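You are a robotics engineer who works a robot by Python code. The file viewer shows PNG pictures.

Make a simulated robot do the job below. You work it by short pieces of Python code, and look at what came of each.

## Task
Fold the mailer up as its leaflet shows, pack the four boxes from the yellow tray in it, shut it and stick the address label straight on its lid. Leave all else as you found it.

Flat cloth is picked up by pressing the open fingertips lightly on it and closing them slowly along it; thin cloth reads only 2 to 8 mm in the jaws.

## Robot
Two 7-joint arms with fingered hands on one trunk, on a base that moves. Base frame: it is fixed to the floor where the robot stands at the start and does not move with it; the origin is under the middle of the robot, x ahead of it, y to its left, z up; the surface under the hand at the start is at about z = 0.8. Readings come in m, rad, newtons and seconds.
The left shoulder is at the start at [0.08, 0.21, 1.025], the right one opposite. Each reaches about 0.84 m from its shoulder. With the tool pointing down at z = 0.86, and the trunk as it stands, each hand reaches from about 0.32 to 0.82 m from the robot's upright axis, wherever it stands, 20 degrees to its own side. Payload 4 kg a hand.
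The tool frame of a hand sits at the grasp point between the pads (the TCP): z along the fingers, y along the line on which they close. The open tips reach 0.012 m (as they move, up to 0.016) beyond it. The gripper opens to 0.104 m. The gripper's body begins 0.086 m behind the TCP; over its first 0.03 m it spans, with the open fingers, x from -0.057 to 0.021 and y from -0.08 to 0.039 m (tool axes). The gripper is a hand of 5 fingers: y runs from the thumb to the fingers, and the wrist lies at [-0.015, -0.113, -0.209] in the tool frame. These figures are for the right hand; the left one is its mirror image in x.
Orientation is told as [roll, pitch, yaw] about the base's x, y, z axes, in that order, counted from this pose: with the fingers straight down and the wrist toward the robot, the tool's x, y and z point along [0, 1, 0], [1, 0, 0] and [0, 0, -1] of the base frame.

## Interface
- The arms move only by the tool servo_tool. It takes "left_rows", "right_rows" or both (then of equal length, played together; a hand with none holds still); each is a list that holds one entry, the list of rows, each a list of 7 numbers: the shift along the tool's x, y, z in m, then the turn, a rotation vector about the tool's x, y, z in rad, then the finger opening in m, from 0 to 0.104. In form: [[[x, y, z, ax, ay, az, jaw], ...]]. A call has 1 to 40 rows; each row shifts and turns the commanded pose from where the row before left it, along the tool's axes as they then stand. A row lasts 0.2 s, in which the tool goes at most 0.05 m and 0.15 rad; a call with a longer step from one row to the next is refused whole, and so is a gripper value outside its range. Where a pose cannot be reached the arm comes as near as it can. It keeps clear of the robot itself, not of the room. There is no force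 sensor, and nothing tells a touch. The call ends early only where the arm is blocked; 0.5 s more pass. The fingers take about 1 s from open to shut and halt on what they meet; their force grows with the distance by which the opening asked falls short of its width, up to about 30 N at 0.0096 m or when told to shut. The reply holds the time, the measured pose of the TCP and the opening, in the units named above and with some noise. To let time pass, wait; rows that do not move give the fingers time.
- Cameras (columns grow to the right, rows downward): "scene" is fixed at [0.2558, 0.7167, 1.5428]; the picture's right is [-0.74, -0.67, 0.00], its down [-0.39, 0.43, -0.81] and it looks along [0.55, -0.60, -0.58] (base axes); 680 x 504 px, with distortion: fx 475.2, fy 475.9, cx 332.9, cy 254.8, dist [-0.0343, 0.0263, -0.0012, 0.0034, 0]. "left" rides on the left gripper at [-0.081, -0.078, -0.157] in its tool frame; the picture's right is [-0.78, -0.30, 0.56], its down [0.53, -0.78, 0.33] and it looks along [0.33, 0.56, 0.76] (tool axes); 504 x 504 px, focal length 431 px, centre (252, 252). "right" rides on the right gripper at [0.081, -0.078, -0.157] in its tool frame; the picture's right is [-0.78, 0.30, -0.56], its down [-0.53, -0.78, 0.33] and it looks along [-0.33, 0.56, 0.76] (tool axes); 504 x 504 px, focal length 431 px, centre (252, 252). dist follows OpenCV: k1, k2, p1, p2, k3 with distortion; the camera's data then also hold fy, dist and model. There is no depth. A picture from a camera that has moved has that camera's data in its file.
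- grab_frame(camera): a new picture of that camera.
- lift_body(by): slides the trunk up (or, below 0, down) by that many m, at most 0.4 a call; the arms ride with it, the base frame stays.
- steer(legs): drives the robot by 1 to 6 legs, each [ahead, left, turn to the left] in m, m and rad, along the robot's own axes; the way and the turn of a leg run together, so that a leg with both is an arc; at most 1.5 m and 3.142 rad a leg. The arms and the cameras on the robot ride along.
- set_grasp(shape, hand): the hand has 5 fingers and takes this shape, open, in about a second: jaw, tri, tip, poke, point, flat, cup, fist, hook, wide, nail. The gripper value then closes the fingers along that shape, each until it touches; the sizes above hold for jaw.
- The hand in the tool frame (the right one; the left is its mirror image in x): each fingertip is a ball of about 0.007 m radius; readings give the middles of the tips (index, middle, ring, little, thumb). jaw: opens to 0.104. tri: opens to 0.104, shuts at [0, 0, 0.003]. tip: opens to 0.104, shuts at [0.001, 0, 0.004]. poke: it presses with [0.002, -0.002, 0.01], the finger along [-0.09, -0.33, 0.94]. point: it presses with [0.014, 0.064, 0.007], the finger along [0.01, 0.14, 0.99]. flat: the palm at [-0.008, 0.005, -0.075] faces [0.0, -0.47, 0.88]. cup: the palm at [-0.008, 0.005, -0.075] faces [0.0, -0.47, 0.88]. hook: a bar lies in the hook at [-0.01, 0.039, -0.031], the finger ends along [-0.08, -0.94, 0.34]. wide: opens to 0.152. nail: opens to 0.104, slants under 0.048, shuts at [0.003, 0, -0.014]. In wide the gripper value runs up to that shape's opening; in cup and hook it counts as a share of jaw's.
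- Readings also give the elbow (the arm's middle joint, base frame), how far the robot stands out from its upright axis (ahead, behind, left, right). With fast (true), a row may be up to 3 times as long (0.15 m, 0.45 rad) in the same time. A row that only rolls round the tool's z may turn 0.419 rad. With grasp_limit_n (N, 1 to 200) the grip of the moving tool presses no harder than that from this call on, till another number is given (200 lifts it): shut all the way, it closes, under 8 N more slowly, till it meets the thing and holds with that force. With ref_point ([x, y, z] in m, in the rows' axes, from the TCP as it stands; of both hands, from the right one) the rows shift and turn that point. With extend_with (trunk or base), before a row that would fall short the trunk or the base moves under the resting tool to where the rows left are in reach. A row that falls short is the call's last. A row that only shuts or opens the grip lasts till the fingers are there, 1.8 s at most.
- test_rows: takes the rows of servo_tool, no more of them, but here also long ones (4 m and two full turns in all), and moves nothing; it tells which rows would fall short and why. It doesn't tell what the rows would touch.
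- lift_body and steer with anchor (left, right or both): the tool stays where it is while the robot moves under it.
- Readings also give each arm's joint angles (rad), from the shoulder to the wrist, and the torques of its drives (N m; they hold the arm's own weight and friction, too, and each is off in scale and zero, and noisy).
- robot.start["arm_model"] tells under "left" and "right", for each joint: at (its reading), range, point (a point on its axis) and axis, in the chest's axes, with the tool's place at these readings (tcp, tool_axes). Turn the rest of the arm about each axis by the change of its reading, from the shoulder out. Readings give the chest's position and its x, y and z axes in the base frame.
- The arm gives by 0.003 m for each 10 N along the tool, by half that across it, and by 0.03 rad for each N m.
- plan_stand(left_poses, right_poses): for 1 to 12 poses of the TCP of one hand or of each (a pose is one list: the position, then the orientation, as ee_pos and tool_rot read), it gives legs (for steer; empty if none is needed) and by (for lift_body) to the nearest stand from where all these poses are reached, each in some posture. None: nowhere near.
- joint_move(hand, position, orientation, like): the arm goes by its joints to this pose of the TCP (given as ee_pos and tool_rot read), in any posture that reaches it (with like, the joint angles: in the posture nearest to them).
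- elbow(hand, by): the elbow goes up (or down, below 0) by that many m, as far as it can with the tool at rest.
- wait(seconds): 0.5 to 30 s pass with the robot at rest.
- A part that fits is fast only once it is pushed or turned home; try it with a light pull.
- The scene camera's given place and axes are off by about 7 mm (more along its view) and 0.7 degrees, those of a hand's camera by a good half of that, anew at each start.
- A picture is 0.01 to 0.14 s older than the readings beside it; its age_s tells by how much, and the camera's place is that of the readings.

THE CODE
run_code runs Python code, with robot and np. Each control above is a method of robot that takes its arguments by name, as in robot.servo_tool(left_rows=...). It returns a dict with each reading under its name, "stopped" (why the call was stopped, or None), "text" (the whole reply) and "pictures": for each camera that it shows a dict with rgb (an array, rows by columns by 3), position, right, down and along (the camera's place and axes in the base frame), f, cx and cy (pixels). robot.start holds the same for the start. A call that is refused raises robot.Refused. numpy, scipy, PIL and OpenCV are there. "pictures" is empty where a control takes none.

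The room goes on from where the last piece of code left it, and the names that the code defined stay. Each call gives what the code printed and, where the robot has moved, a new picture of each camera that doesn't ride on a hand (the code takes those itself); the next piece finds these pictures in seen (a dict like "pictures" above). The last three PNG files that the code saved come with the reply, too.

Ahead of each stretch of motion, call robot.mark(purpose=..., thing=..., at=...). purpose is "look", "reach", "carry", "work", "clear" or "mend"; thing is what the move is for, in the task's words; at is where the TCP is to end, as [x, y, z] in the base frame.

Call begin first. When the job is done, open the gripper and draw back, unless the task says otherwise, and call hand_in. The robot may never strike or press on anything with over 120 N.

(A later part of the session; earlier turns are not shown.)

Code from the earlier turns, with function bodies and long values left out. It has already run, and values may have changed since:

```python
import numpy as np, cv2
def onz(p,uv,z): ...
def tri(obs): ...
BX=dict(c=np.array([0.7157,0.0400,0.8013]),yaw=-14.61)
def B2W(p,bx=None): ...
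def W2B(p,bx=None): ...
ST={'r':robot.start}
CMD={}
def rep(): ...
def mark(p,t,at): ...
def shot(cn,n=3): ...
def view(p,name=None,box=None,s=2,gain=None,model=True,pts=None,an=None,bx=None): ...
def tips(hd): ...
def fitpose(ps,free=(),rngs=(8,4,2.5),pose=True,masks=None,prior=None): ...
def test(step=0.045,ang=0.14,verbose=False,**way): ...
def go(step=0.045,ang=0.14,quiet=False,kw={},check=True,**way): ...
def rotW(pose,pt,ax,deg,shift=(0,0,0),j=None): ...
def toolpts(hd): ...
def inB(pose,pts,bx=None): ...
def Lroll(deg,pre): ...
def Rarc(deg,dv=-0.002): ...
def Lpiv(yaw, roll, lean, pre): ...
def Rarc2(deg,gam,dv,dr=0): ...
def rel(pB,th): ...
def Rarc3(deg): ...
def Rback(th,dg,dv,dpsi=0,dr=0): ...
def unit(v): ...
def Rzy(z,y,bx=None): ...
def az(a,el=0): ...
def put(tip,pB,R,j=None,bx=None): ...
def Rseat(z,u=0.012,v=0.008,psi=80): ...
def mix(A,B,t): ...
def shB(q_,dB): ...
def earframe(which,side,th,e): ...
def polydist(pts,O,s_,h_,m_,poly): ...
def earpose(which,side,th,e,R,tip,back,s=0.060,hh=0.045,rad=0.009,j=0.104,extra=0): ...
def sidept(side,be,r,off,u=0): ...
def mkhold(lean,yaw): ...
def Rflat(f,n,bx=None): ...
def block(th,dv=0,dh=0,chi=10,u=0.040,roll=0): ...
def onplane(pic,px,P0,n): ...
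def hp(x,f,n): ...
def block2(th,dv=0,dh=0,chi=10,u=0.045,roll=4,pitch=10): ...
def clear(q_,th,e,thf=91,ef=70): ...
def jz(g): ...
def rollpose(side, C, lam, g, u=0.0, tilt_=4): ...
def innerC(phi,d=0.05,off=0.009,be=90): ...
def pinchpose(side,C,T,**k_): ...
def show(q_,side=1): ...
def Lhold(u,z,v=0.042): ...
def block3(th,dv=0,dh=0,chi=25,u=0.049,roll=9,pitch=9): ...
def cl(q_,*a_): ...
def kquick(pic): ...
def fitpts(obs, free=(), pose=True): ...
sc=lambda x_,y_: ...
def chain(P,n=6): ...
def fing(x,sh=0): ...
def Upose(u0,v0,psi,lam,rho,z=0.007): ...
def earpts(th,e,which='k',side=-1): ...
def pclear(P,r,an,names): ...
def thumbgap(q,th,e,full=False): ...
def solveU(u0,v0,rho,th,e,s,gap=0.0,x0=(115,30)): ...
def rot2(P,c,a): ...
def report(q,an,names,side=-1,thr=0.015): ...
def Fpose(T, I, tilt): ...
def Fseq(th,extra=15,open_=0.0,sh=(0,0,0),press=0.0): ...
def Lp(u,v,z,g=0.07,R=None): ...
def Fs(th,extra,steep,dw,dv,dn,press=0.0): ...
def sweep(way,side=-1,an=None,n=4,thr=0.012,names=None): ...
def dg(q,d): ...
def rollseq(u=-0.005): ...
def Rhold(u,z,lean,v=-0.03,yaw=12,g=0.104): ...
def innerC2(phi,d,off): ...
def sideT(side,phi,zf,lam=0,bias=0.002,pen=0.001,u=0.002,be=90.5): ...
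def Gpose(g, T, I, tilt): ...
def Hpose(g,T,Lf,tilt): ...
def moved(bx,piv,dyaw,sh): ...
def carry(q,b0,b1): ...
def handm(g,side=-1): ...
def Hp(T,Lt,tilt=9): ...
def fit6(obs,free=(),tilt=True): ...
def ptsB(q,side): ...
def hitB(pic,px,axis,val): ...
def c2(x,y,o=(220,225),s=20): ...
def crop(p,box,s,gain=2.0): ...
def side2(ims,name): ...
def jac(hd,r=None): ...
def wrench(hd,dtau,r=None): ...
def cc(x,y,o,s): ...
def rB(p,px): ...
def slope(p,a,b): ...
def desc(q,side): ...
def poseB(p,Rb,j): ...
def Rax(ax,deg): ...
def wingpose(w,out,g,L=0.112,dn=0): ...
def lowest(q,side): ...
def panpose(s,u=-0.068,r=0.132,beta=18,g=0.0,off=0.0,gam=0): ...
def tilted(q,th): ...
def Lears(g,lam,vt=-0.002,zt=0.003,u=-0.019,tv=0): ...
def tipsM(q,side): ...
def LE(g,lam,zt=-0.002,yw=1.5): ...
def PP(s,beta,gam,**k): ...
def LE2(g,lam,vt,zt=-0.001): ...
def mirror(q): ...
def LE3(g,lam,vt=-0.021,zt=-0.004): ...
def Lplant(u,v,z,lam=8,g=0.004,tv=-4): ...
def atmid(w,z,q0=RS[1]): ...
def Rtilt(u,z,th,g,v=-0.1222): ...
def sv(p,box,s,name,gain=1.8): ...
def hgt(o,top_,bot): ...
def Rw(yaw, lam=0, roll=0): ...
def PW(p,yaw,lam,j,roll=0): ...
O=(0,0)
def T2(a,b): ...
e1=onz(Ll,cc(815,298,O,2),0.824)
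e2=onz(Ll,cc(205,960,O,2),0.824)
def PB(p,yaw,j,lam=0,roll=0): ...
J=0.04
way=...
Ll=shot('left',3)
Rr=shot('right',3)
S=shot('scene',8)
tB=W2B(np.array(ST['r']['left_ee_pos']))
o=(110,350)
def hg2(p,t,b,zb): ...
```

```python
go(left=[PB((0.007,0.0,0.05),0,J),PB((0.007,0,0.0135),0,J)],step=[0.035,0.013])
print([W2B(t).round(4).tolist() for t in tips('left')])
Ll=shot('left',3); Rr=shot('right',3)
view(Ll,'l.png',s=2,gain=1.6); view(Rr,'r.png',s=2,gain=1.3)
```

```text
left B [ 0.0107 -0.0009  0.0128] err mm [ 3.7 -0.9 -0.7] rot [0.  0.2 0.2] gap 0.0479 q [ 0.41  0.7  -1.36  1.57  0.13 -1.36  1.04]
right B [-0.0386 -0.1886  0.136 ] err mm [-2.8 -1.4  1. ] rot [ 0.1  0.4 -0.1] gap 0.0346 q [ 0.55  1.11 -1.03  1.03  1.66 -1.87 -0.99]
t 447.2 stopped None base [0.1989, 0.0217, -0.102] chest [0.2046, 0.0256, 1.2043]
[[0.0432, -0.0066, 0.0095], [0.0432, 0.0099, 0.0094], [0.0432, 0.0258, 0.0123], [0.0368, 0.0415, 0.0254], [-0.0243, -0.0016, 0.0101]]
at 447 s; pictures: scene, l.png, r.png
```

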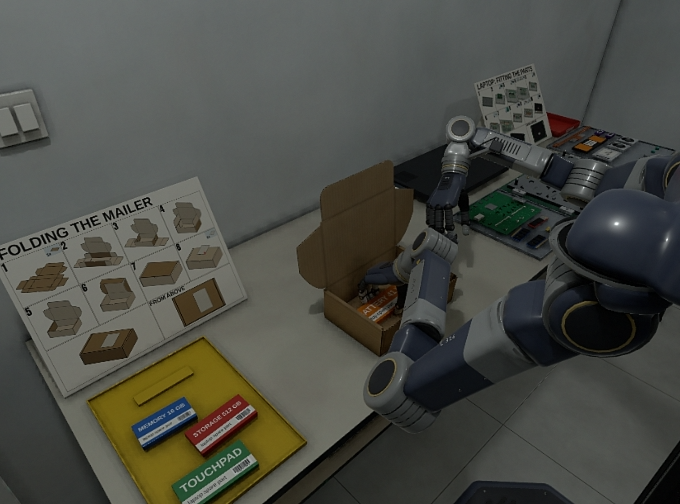

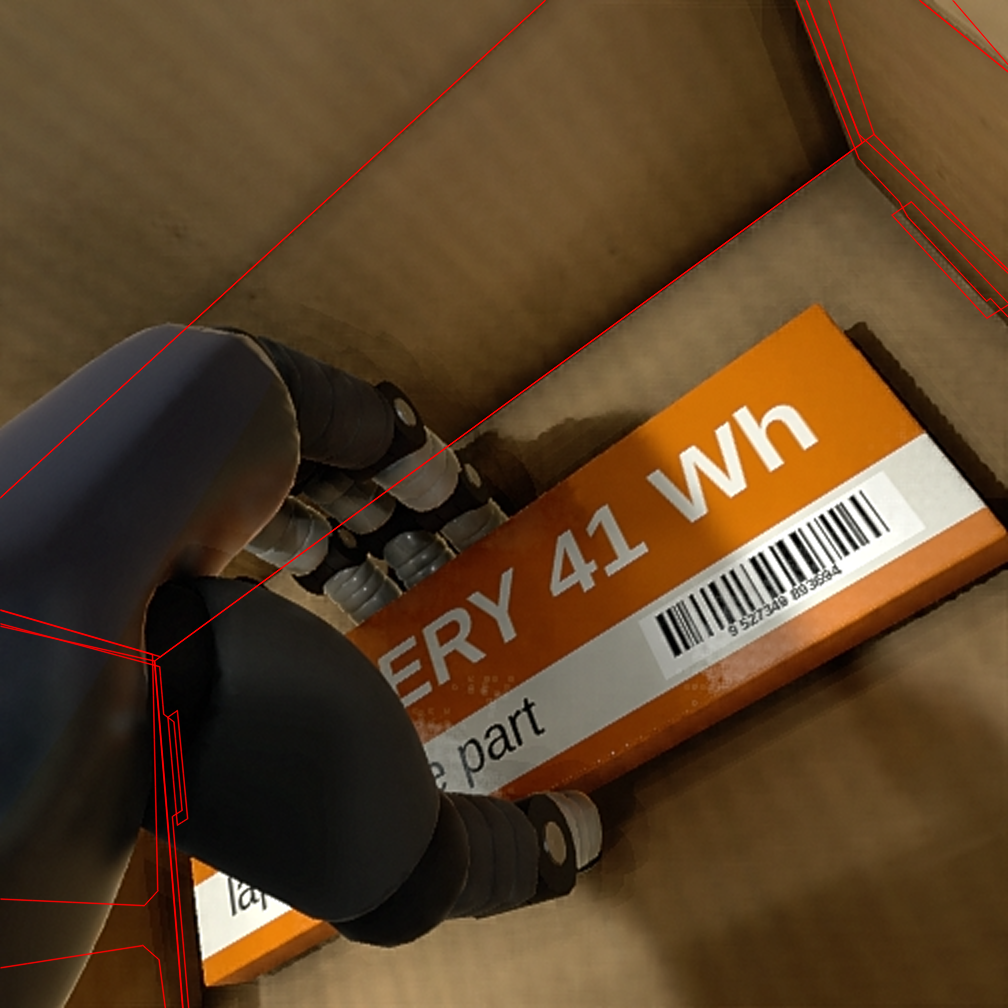

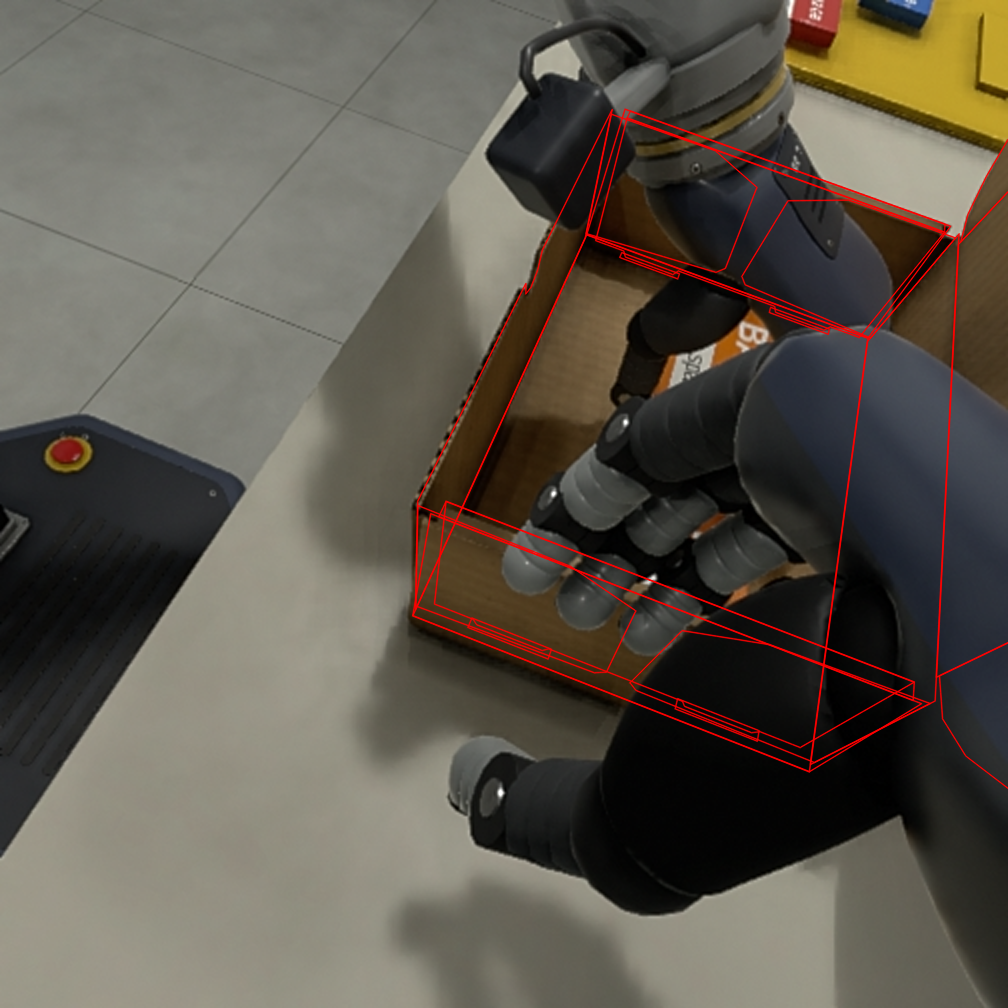

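```python
d0=PB((0.007,0,0.012),0,J); d1=PB((0.007,0,0.012),0,0.073)
way=[PB((0.007,0,0.045),0,0.074),PB((0.0,0.005,0.112),0,0.074),PW((0.69,0.16,0.925),-5,0,0.074),PW((0.668,0.42,0.915),-6.9,0,0.073),PW((0.661,0.535,0.872),-6.9,0,0.073)]
print(sweep([d1]+way,1,thr=0.012))
test(left=[d0,d1]+way+[PW((0.664,0.54,0.819),-6.9,0,0.073)],verbose=True)
go(left=[d0,d1],quiet=True)
print([W2B(t).round(4).tolist() for t in tips('left')])
mark('reach','touchpad box in the yellow tray',[0.665,0.54,0.819])
go(left=way,step=[0.033,0.04,0.045,0.045,0.04])
Ll=shot('left',5); S=shot('scene',3); Rr=shot('right',3)
sv(Ll,(0,0,504,504),2.5,'l.png',1.2); view(S,'s.png',box=(280,150,540,380),s=4,gain=1.6)
```

```text
0 0.25 i[tab:8] m[tab:7] r[tab:11] t[tab:9]
None
20 rows: every row is in reach
[[0.0534, -0.0058, 0.0081], [0.0573, 0.0111, 0.009], [0.0534, 0.0277, 0.011], [0.0513, 0.0429, 0.0242], [-0.0357, -0.0005, 0.0091]]
left B [-0.0818  0.5194  0.0678] err mm [ 3.  1. -2.] rot [-0.2 -0.3  0.3] gap 0.0725 q [ 1.69  0.88 -1.13  1.39  1.14 -1.22 -0.59]
right B [-0.0381 -0.1867  0.1352] err mm [-2.3  0.5  0.2] rot [ 0.   0.4 -0.1] gap 0.0346 q [ 0.55  1.11 -1.03  1.03  1.66 -1.87 -0.99]
t 453.4 stopped None base [0.1989, 0.0217, -0.102] chest [0.2035, 0.0274, 1.2037]
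at 453 s; pictures: scene, l.png, s.png
```

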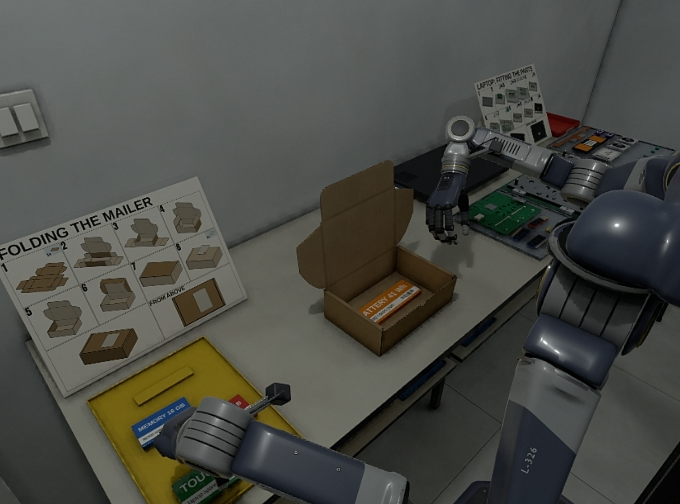

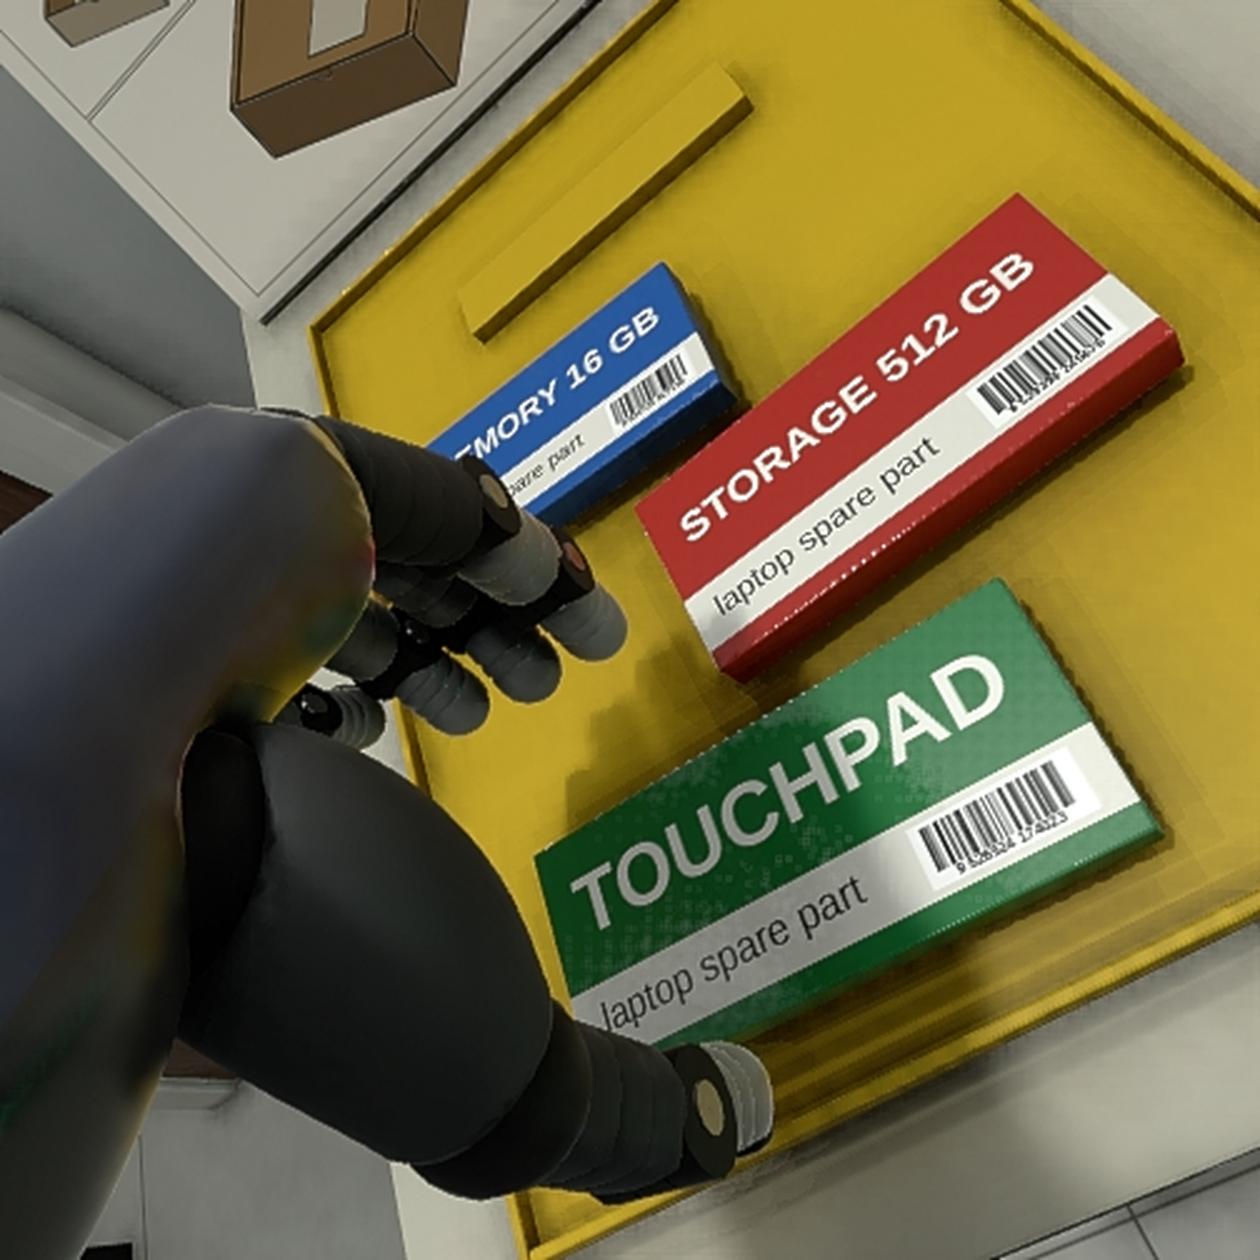

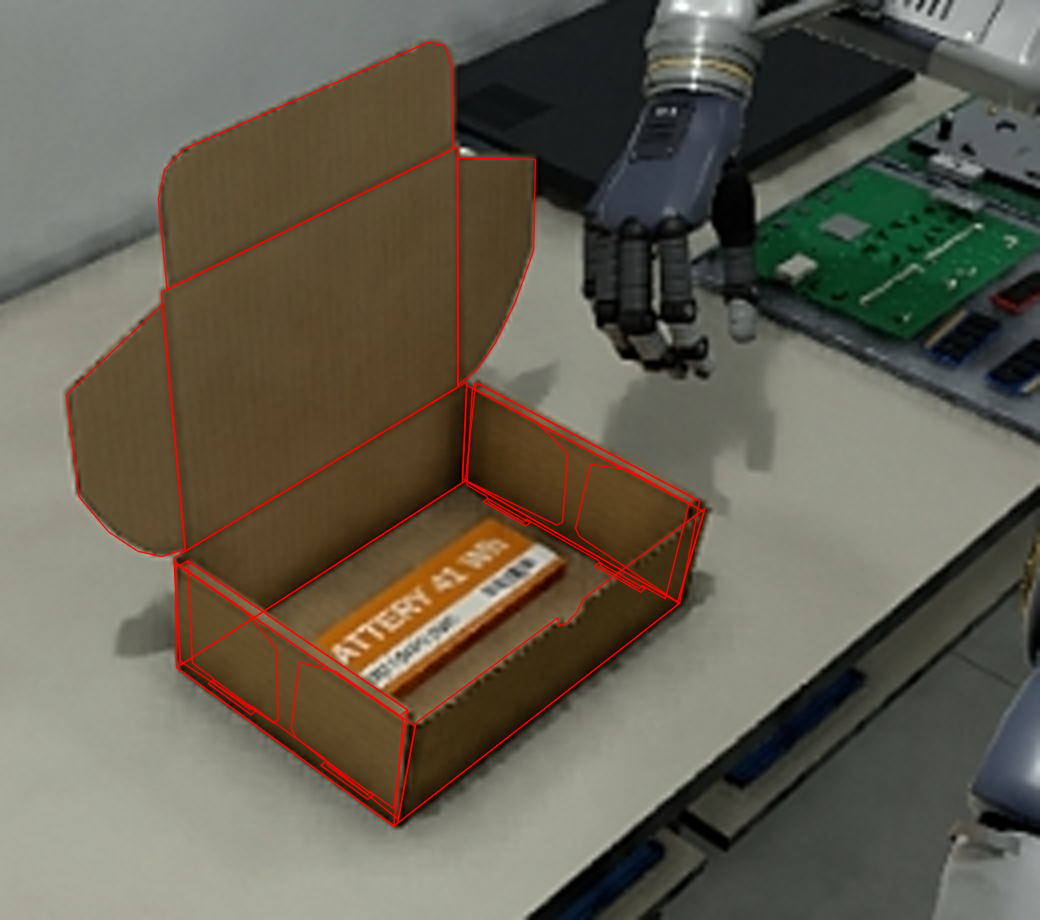

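```python
o=(110,350)
def T3(a,b): 
    r=tri([(Ll,cc(*a,O,2.5)),(S,cc(*b,o,7))]); return r[0].round(4).tolist(),round(r[1][0],4)
for nm,a,b in [('tp far R',(998,577),(908,622)),('tp far L',(534,857),(430,950)),('tp near R',(1160,828),(1040,790)),
  ('sto far R',(1018,193),(902,308)),('sto far L',(635,508),(522,580)),('sto near L',(724,670),(648,728)),('sto near R',(1176,332),(1032,432)),
  ('mem far R',(663,262),(520,326)),('mem near R',(721,380),(608,450))]:
    print(nm,T3(a,b), onz(Ll,cc(*a,O,2.5),0.821).round(4))
print('sto h',hg2(Ll,cc(1176,332,O,2.5),cc(1184,362,O,2.5),0.8095),'mem h',hg2(Ll,cc(721,380,O,2.5),cc(737,400,O,2.5),0.8095))
print('rim',[onz(Ll,cc(x,y,O,2.5),0.812).round(4).tolist() for x,y in [(1255,897),(800,1125),(560,1240)]])
print('battery',[hitB(S,cc(x,y,(280,150),4),2,0.014).round(4).tolist() for x,y in [(492,521),(563,562),(315,643),(392,688)]])
```

```text
tp far R ([0.6873, 0.4615, 0.8169], 0.0006) [0.6845 0.4615 0.821 ]
tp far L ([0.7024, 0.5865, 0.8178], 0.0002) [0.7002 0.5846 0.821 ]
tp near R ([0.6291, 0.469, 0.8186], 0.0013) [0.6274 0.4682 0.821 ]
sto far R ([0.761, 0.4029, 0.8187], 0.0003) [0.7592 0.4034 0.821 ]
sto far L ([0.765, 0.519, 0.8201], 0.0001) [0.764  0.5187 0.821 ]
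sto near L ([0.7106, 0.5213, 0.8178], 0.0004) [0.708  0.5204 0.821 ]
sto near R ([0.7111, 0.402, 0.8097], 0.0003) [0.7037 0.4054 0.821 ]
mem far R ([0.8309, 0.4749, 0.8187], 0.0) [0.828  0.4748 0.821 ]
mem near R ([0.7823, 0.4818, 0.8171], 0.0005) [0.7778 0.4817 0.821 ]
sto h (np.float64(0.0112), np.float64(0.0002)) mem h (np.float64(0.0096), np.float64(0.0006))
rim [[0.6121, 0.4635, 0.812], [0.6202, 0.5565, 0.812], [0.6266, 0.6185, 0.812]]
battery [[0.0335, -0.0916, 0.014], [-0.0203, -0.0918, 0.014], [0.0319, 0.066, 0.014], [-0.0222, 0.0618, 0.014]]
at 453 s; pictures: none, as the robot has not moved
```

```python
sv(Ll,(200,300,504,504),4.5,'l.png',1.3)
sv(Ll,(90,90,190,190),9,'a.png',1.3)
print(tips('left'),ST['r']['left_ee_pos'],Ll['position'])
```

```text
[[0.706  0.5253 0.8659]
 [0.7092 0.5422 0.8666]
 [0.7125 0.5576 0.8688]
 [0.7138 0.5723 0.8827]
 [0.6191 0.5402 0.8669]] [0.6641, 0.5358, 0.87] [0.5767 0.4657 1.0234]
at 453 s; pictures: l.png, a.png
```

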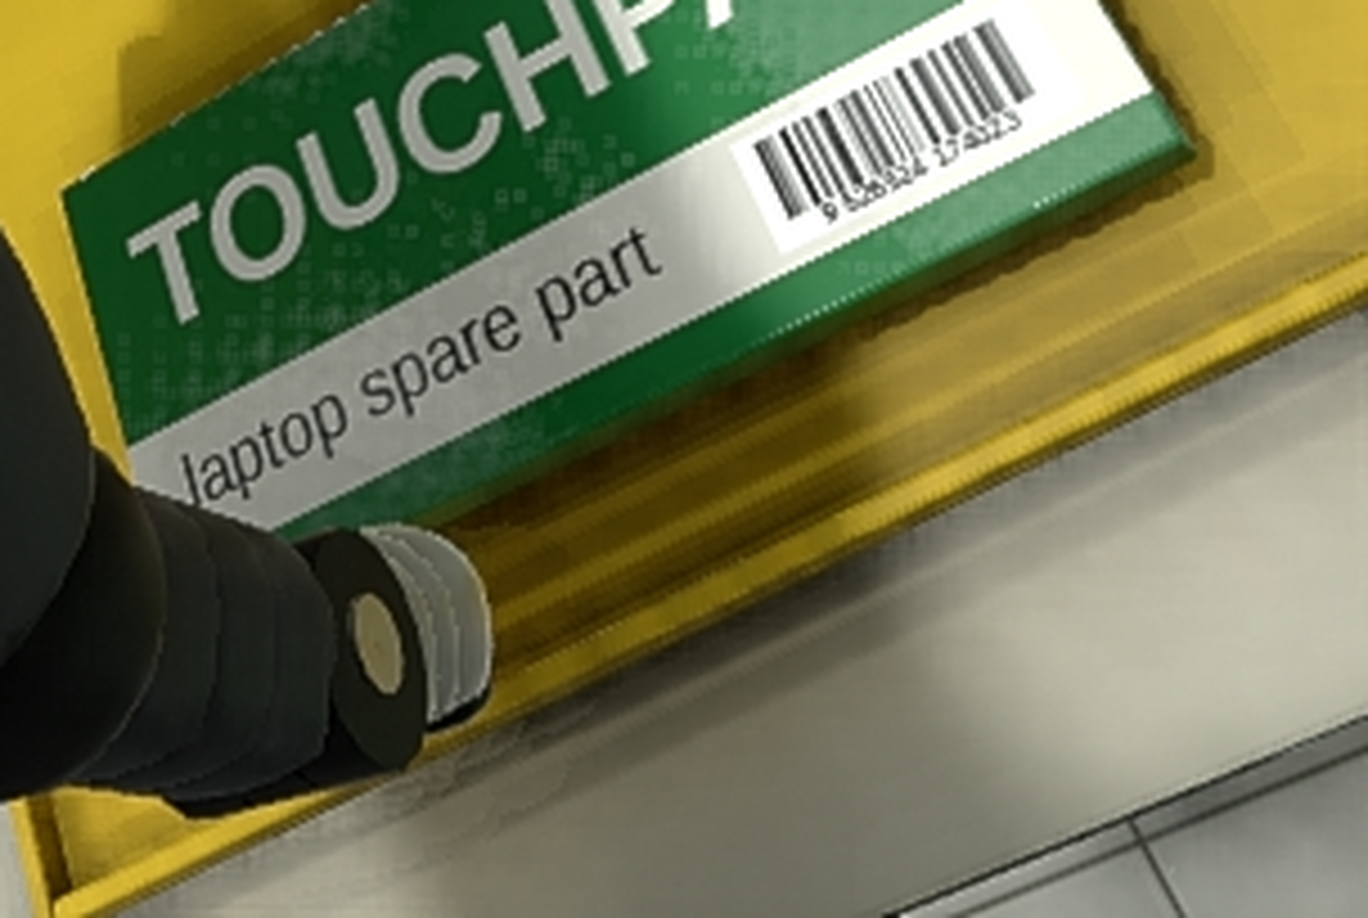

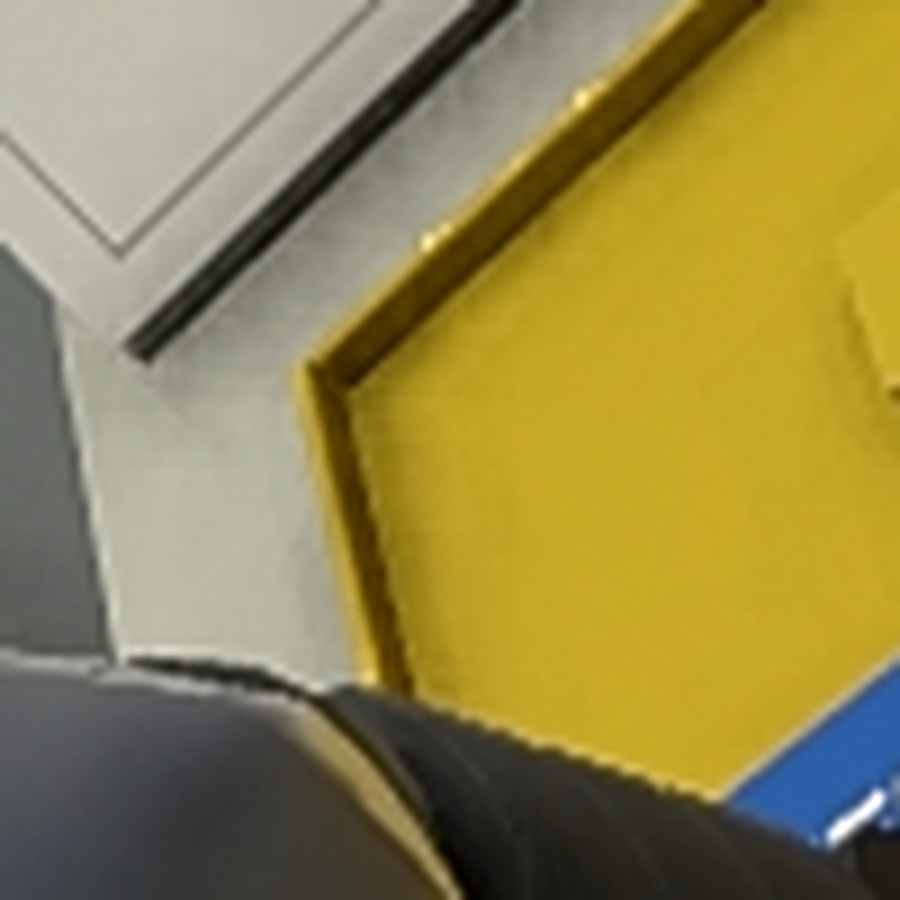

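```python
print('rim h',hg2(Ll,cc(315,367,(90,90),9),cc(352,385,(90,90),9),0.8035))
for x,y in [(1360,255),(800,525),(520,668)]: print(onz(Ll,cc(x,y,(200,300),4.5),0.811).round(4))
for x,y in [(1190,143),(780,335),(400,515)]: print(onz(Ll,cc(x,y,(200,300),4.5),0.8195).round(4))
print('tp h',hg2(Ll,cc(1190,143,(200,300),4.5),cc(1193,156,(200,300),4.5),0.8095))
```

```text
rim h (np.float64(0.0048), np.float64(0.0008))
[0.6129 0.4628 0.811 ]
[0.6192 0.5231 0.811 ]
[0.6221 0.5588 0.811 ]
[0.6275 0.4682 0.8195]
[0.6338 0.5122 0.8195]
[0.6405 0.5602 0.8195]
tp h (np.float64(0.0046), np.float64(0.0006))
at 453 s; pictures: none, as the robot has not moved
```

```python
G=PW((0.6675,0.542,0.8203),-7.2,0,0.069)
go(left=[PW((0.6675,0.542,0.842),-7.2,0,0.069),G],step=[0.035,0.012],quiet=True)
print(tips('left'),ST['r']['left_ee_pos'])
tz=tips('left')[[0,1,4],2].mean()
if abs(tz-0.815)<0.0016:
    go(left=[(G[0]+np.array([-0.002,0,0]),G[1],0.04)],kw=dict(grasp_limit_n=14))
    print(tips('left'))
Ll=shot('left',3); sv(Ll,(0,0,504,504),2,'l.png',1.2)
```

```text
[[0.7098 0.5313 0.8175]
 [0.7129 0.5477 0.8179]
 [0.7146 0.5635 0.8207]
 [0.7151 0.5792 0.8335]
 [0.6276 0.5484 0.8186]] [0.6696, 0.5422, 0.8218]
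at 454 s; pictures: scene, l.png
```

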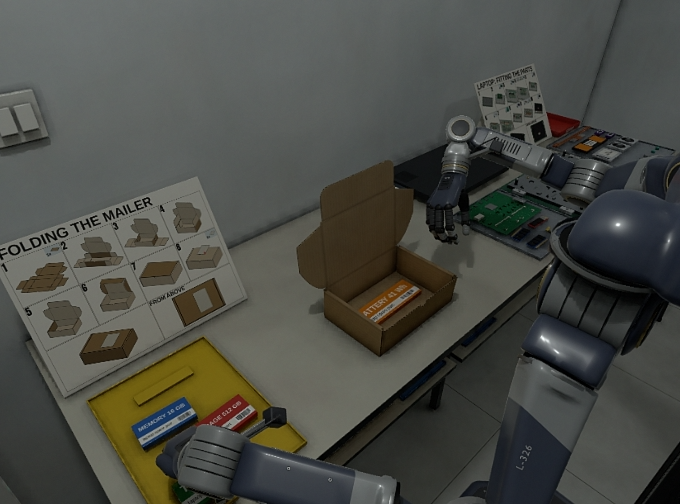

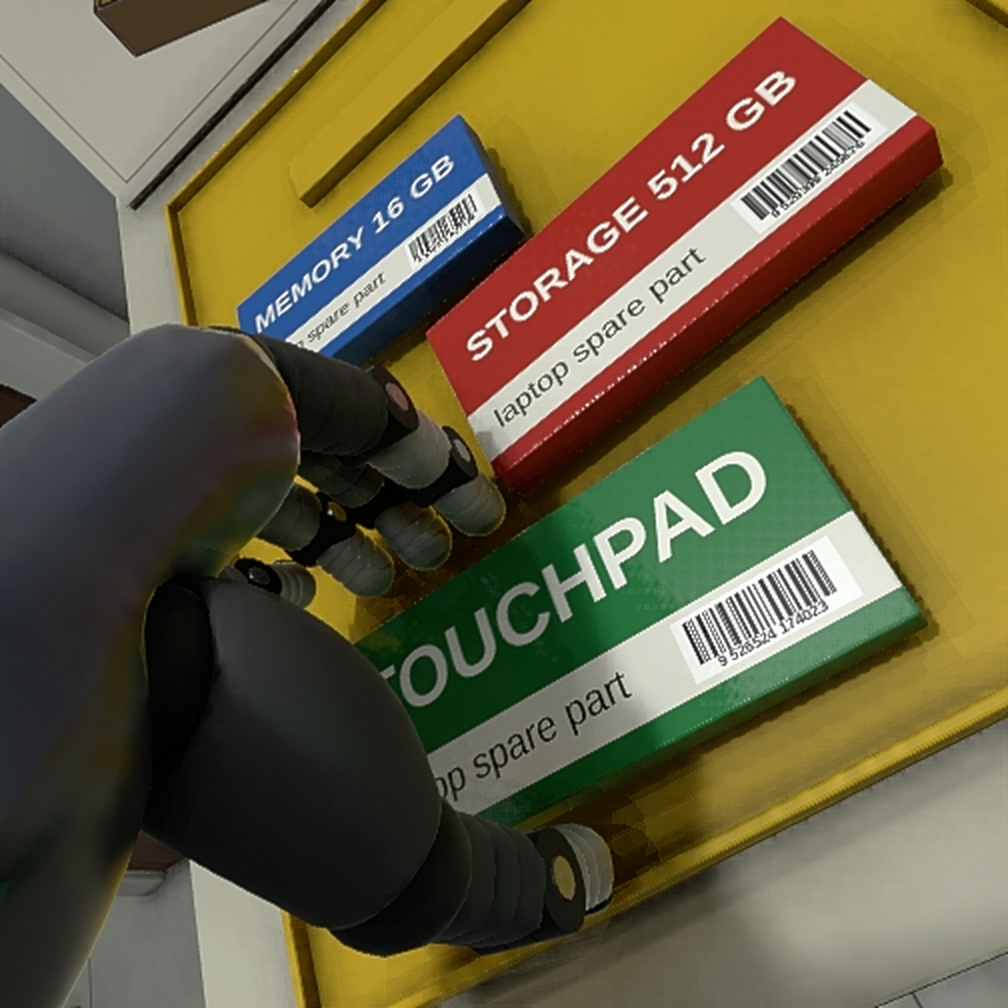

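```python
print(T3((762*1.25,376*1.25),(908,622)),T3((781*1.25,17*1.25),(902,308)),T3((460*1.25,115*1.25),(520,326)),T3((236*1.25,308*1.25),(150,543)))
G2=(G[0]+np.array([-0.001,0,-0.0043]),G[1],0.069)
go(left=[G2,(G2[0]+np.array([-0.001,0,0]),G2[1],0.04)],kw=dict(grasp_limit_n=14),quiet=True)
go(left=[tuple(CMD['left'])]) if False else None
rep(); print(tips('left'),ST['r']['left_ee_pos'])
Ll=shot('left',3); sv(Ll,(0,0,504,504),2,'l.png',1.2)
```

```text
([0.6892, 0.4608, 0.815], 0.0001) ([0.7577, 0.4047, 0.8233], 0.0004) ([0.8308, 0.4747, 0.8192], 0.0004) ([0.8438, 0.5742, 0.82], 0.0014)
left B [-0.0809  0.5269  0.0186] err mm [0.  1.2 4.8] rot [0.1 0.5 0.1] gap 0.055 q [ 1.65  0.82 -1.14  1.26  1.12 -1.14 -0.69]
right B [-0.0391 -0.189   0.1365] err mm [-3.3 -1.7  1.5] rot [ 0.1  0.3 -0.1] gap 0.0346 q [ 0.54  1.11 -1.03  1.02  1.66 -1.87 -0.99]
t 455.3 stopped None base [0.1989, 0.0217, -0.102] chest [0.2022, 0.0246, 1.2029]
[[0.6976 0.5332 0.8162]
 [0.6969 0.5503 0.8169]
 [0.6981 0.5663 0.8198]
 [0.7018 0.5829 0.833 ]
 [0.6257 0.5483 0.8179]] [0.6656, 0.5432, 0.8208]
at 455 s; pictures: scene, l.png
```

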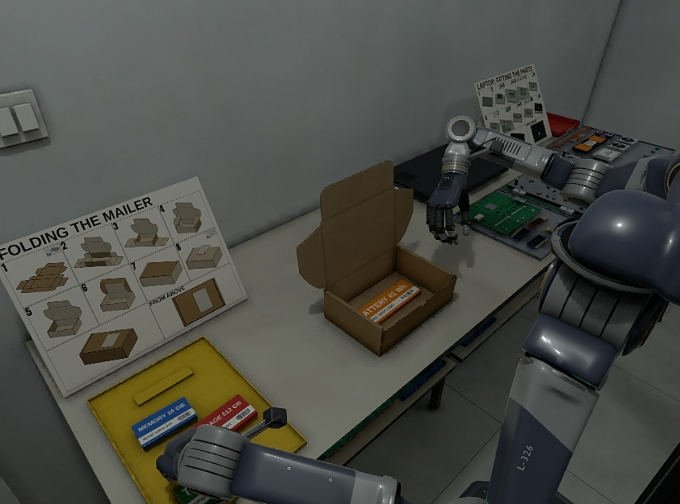

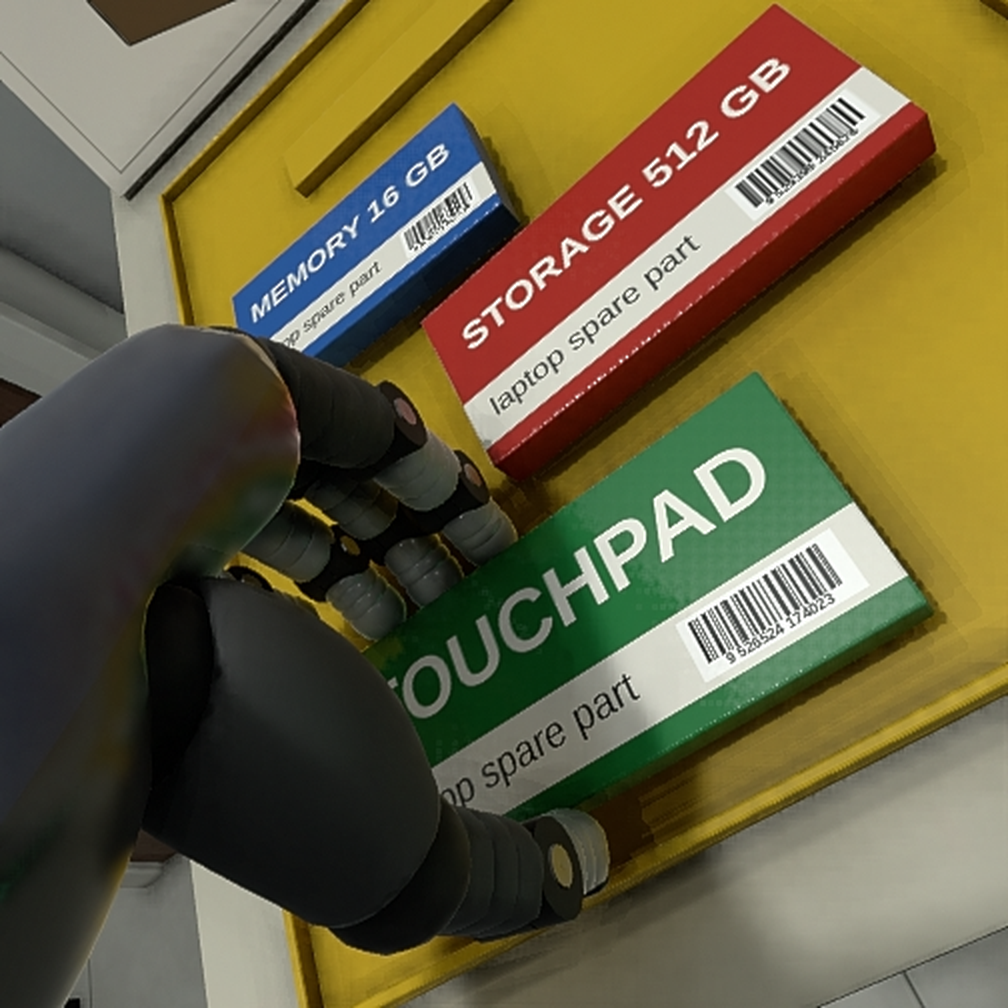

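```python
Lprev=Ll
mark('carry','touchpad box into the mailer',B2W((0.008,0.015,0.026)))
q=tuple(CMD['left'])
go(left=[(q[0]+np.array([0,0,0.022]),q[1],0.04)],step=0.011)
print(tips('left'),ST['r']['left_ee_pos'])
Ll=shot('left',3); sv(Ll,(0,0,504,504),2,'l.png',1.2)
```

```text
left B [-0.0804  0.5255  0.0344] err mm [ 0.5 -0.2 -1.4] rot [-0.2 -0.1  0. ] gap 0.0505 q [ 1.67  0.84 -1.15  1.3   1.14 -1.16 -0.67]
right B [-0.0382 -0.1878  0.1357] err mm [-2.4 -0.6  0.7] rot [ 0.   0.3 -0.1] gap 0.0346 q [ 0.55  1.11 -1.03  1.03  1.66 -1.87 -0.99]
t 456.2 stopped None base [0.199, 0.0217, -0.102] chest [0.2032, 0.026, 1.2046]
[[0.6957 0.5316 0.833 ]
 [0.6973 0.5488 0.833 ]
 [0.6989 0.5653 0.836 ]
 [0.6969 0.5798 0.8491]
 [0.6298 0.5451 0.8341]] [0.666, 0.5418, 0.8366]
at 456 s; pictures: scene, l.png
```

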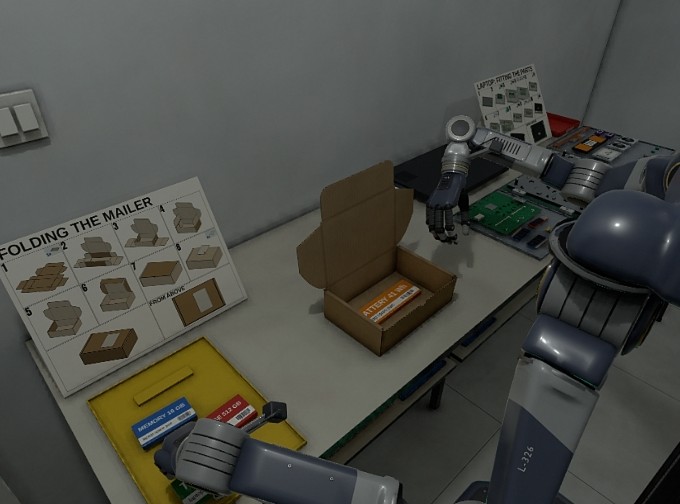

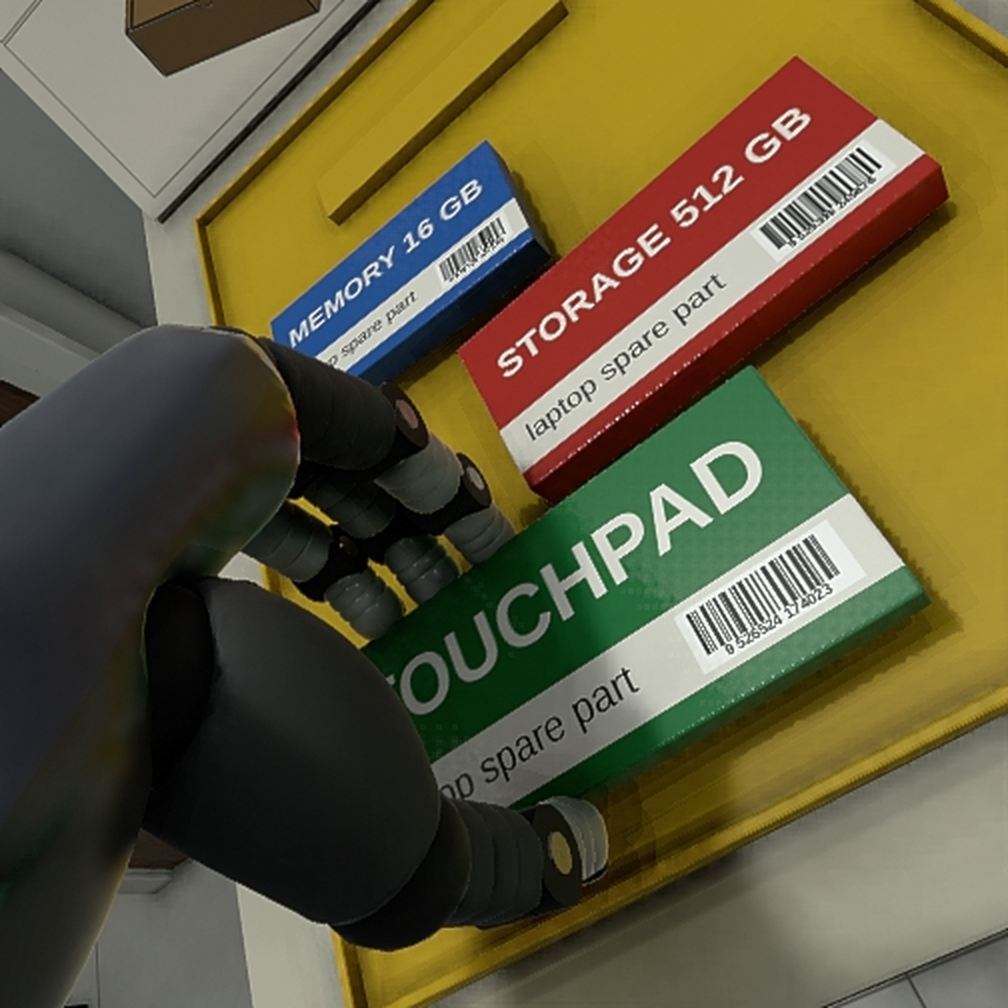

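```python
way=[PW((0.668,0.51,0.875),-7,0,J),PW((0.675,0.40,0.915),-6.5,0,J),PW((0.695,0.19,0.925),-5.3,0,J),PB((0.002,0.025,0.112),0,J),PB((0.004,0.018,0.06),0,J),PB((0.004,0.018,0.0275),0,J)]
print(sweep([tuple(CMD['left'])]+way,1,thr=0.010))
go(left=way,step=[0.03,0.045,0.045,0.045,0.03,0.012])
print([W2B(t).round(4).tolist() for t in tips('left')])
Ll=shot('left',3); Rr=shot('right',3)
view(Ll,'l.png',s=2,gain=1.6)
```

```text
None
left B [0.0051 0.0182 0.0259] err mm [ 1.1  0.2 -1.6] rot [ 0.1 -0.1 -0.2] gap 0.0496 q [ 0.49  0.7  -1.38  1.65  0.15 -1.39  1.  ]
right B [-0.0375 -0.1878  0.135 ] err mm [-1.7 -0.6  0. ] rot [ 0.1  0.4 -0.1] gap 0.0346 q [ 0.55  1.11 -1.03  1.03  1.67 -1.87 -0.98]
t 460.5 stopped None base [0.1989, 0.0217, -0.102] chest [0.2038, 0.0251, 1.2025]
[[0.0358, 0.0117, 0.0222], [0.0353, 0.029, 0.0224], [0.035, 0.0448, 0.0254], [0.0311, 0.0596, 0.0386], [-0.0318, 0.0199, 0.0227]]
at 461 s; pictures: scene, l.png
```

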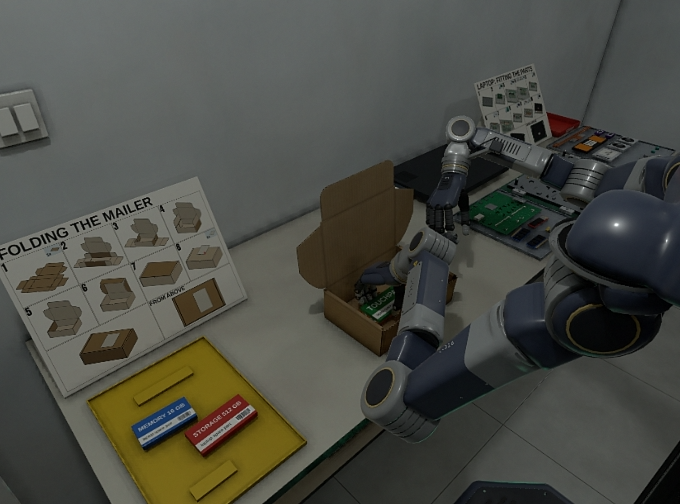

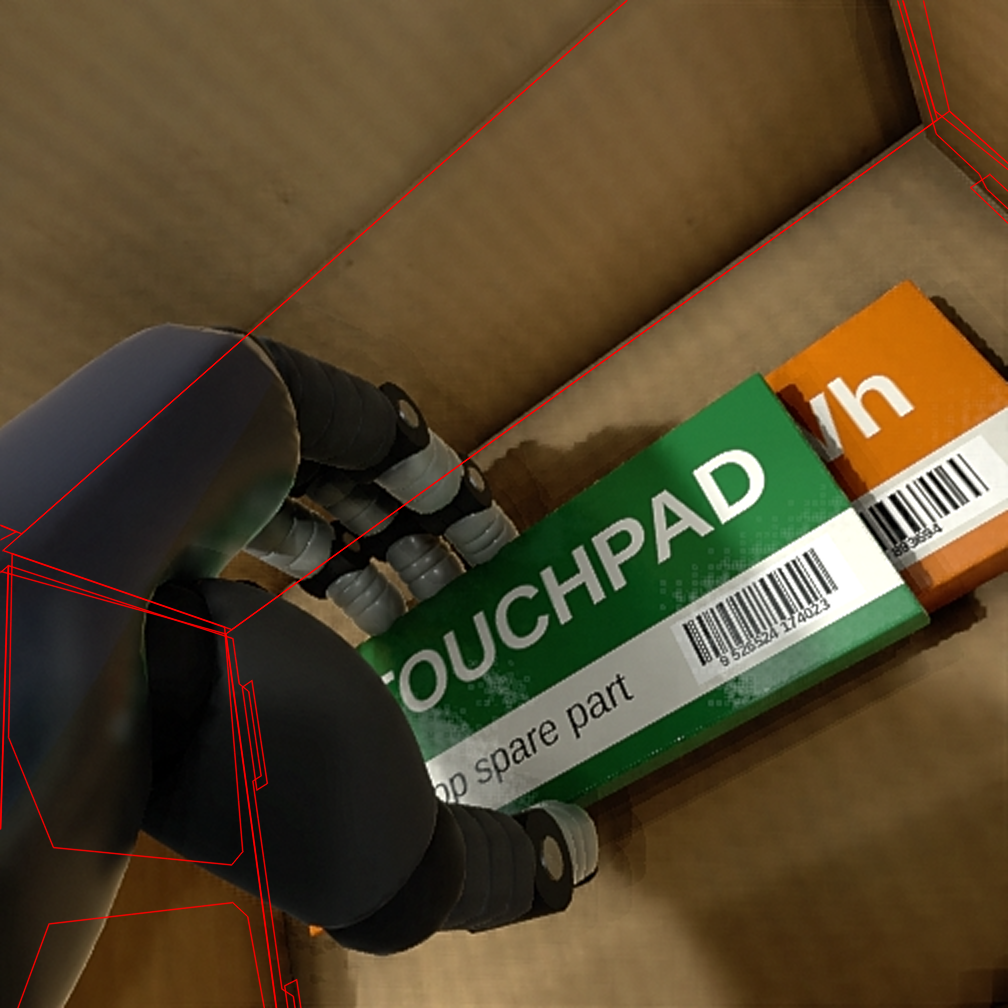

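```python
def errv(h): return np.array(ST['r'][h+'_ee_pos'])-CMD[h][0]
go(left=[PB((0.0055,0.018,0.027),0,J),PB((0.0055,0.018,0.027),0,0.073)],quiet=True)
mark('reach','storage box in the yellow tray',[0.733,0.446,0.8195])
way=[PB((0.005,0.018,0.06),0,0.074),PB((0.0,0.025,0.112),0,0.074),PW((0.695,0.18,0.922),-4,0,0.074),PW((0.72,0.37,0.905),-2.5,0,0.07),PW((0.731,0.445,0.852),-2.2,0,0.07)]
go(left=way,step=[0.033,0.04,0.045,0.045,0.035],quiet=True)
e=errv('left'); print(e)
tgt=np.array([0.7325,0.446,0.8195])
G=PW(tgt-e,-2.2,0,0.07)
go(left=[G],step=0.016)
print(tips('left'),ST['r']['left_ee_pos'])
Ll=shot('left',3); sv(Ll,(0,0,504,504),2,'l.png',1.2); S2=shot('scene',3); view(S2,'s.png',box=(280,150,540,380),s=4,gain=1.6)
```

```text
[ 0.0029  0.0023 -0.0002]
left B [-0.007   0.4332  0.0165] err mm [ 2.3  0.5 -1. ] rot [-0.2  0.1  0.1] gap 0.0694 q [ 1.48  0.75 -1.22  1.41  0.84 -1.05 -0.24]
right B [-0.0387 -0.1882  0.1346] err mm [-2.8 -1.  -0.4] rot [ 0.   0.4 -0.1] gap 0.0346 q [ 0.55  1.11 -1.03  1.03  1.66 -1.87 -0.99]
t 468.1 stopped None base [0.1989, 0.0217, -0.102] chest [0.2048, 0.0282, 1.2034]
[[0.7743 0.4362 0.8142]
 [0.7739 0.453  0.815 ]
 [0.7751 0.4705 0.8176]
 [0.7778 0.4847 0.8316]
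 [0.6892 0.4455 0.8152]] [0.7319, 0.444, 0.8187]
at 468 s; pictures: scene, l.png, s.png
```

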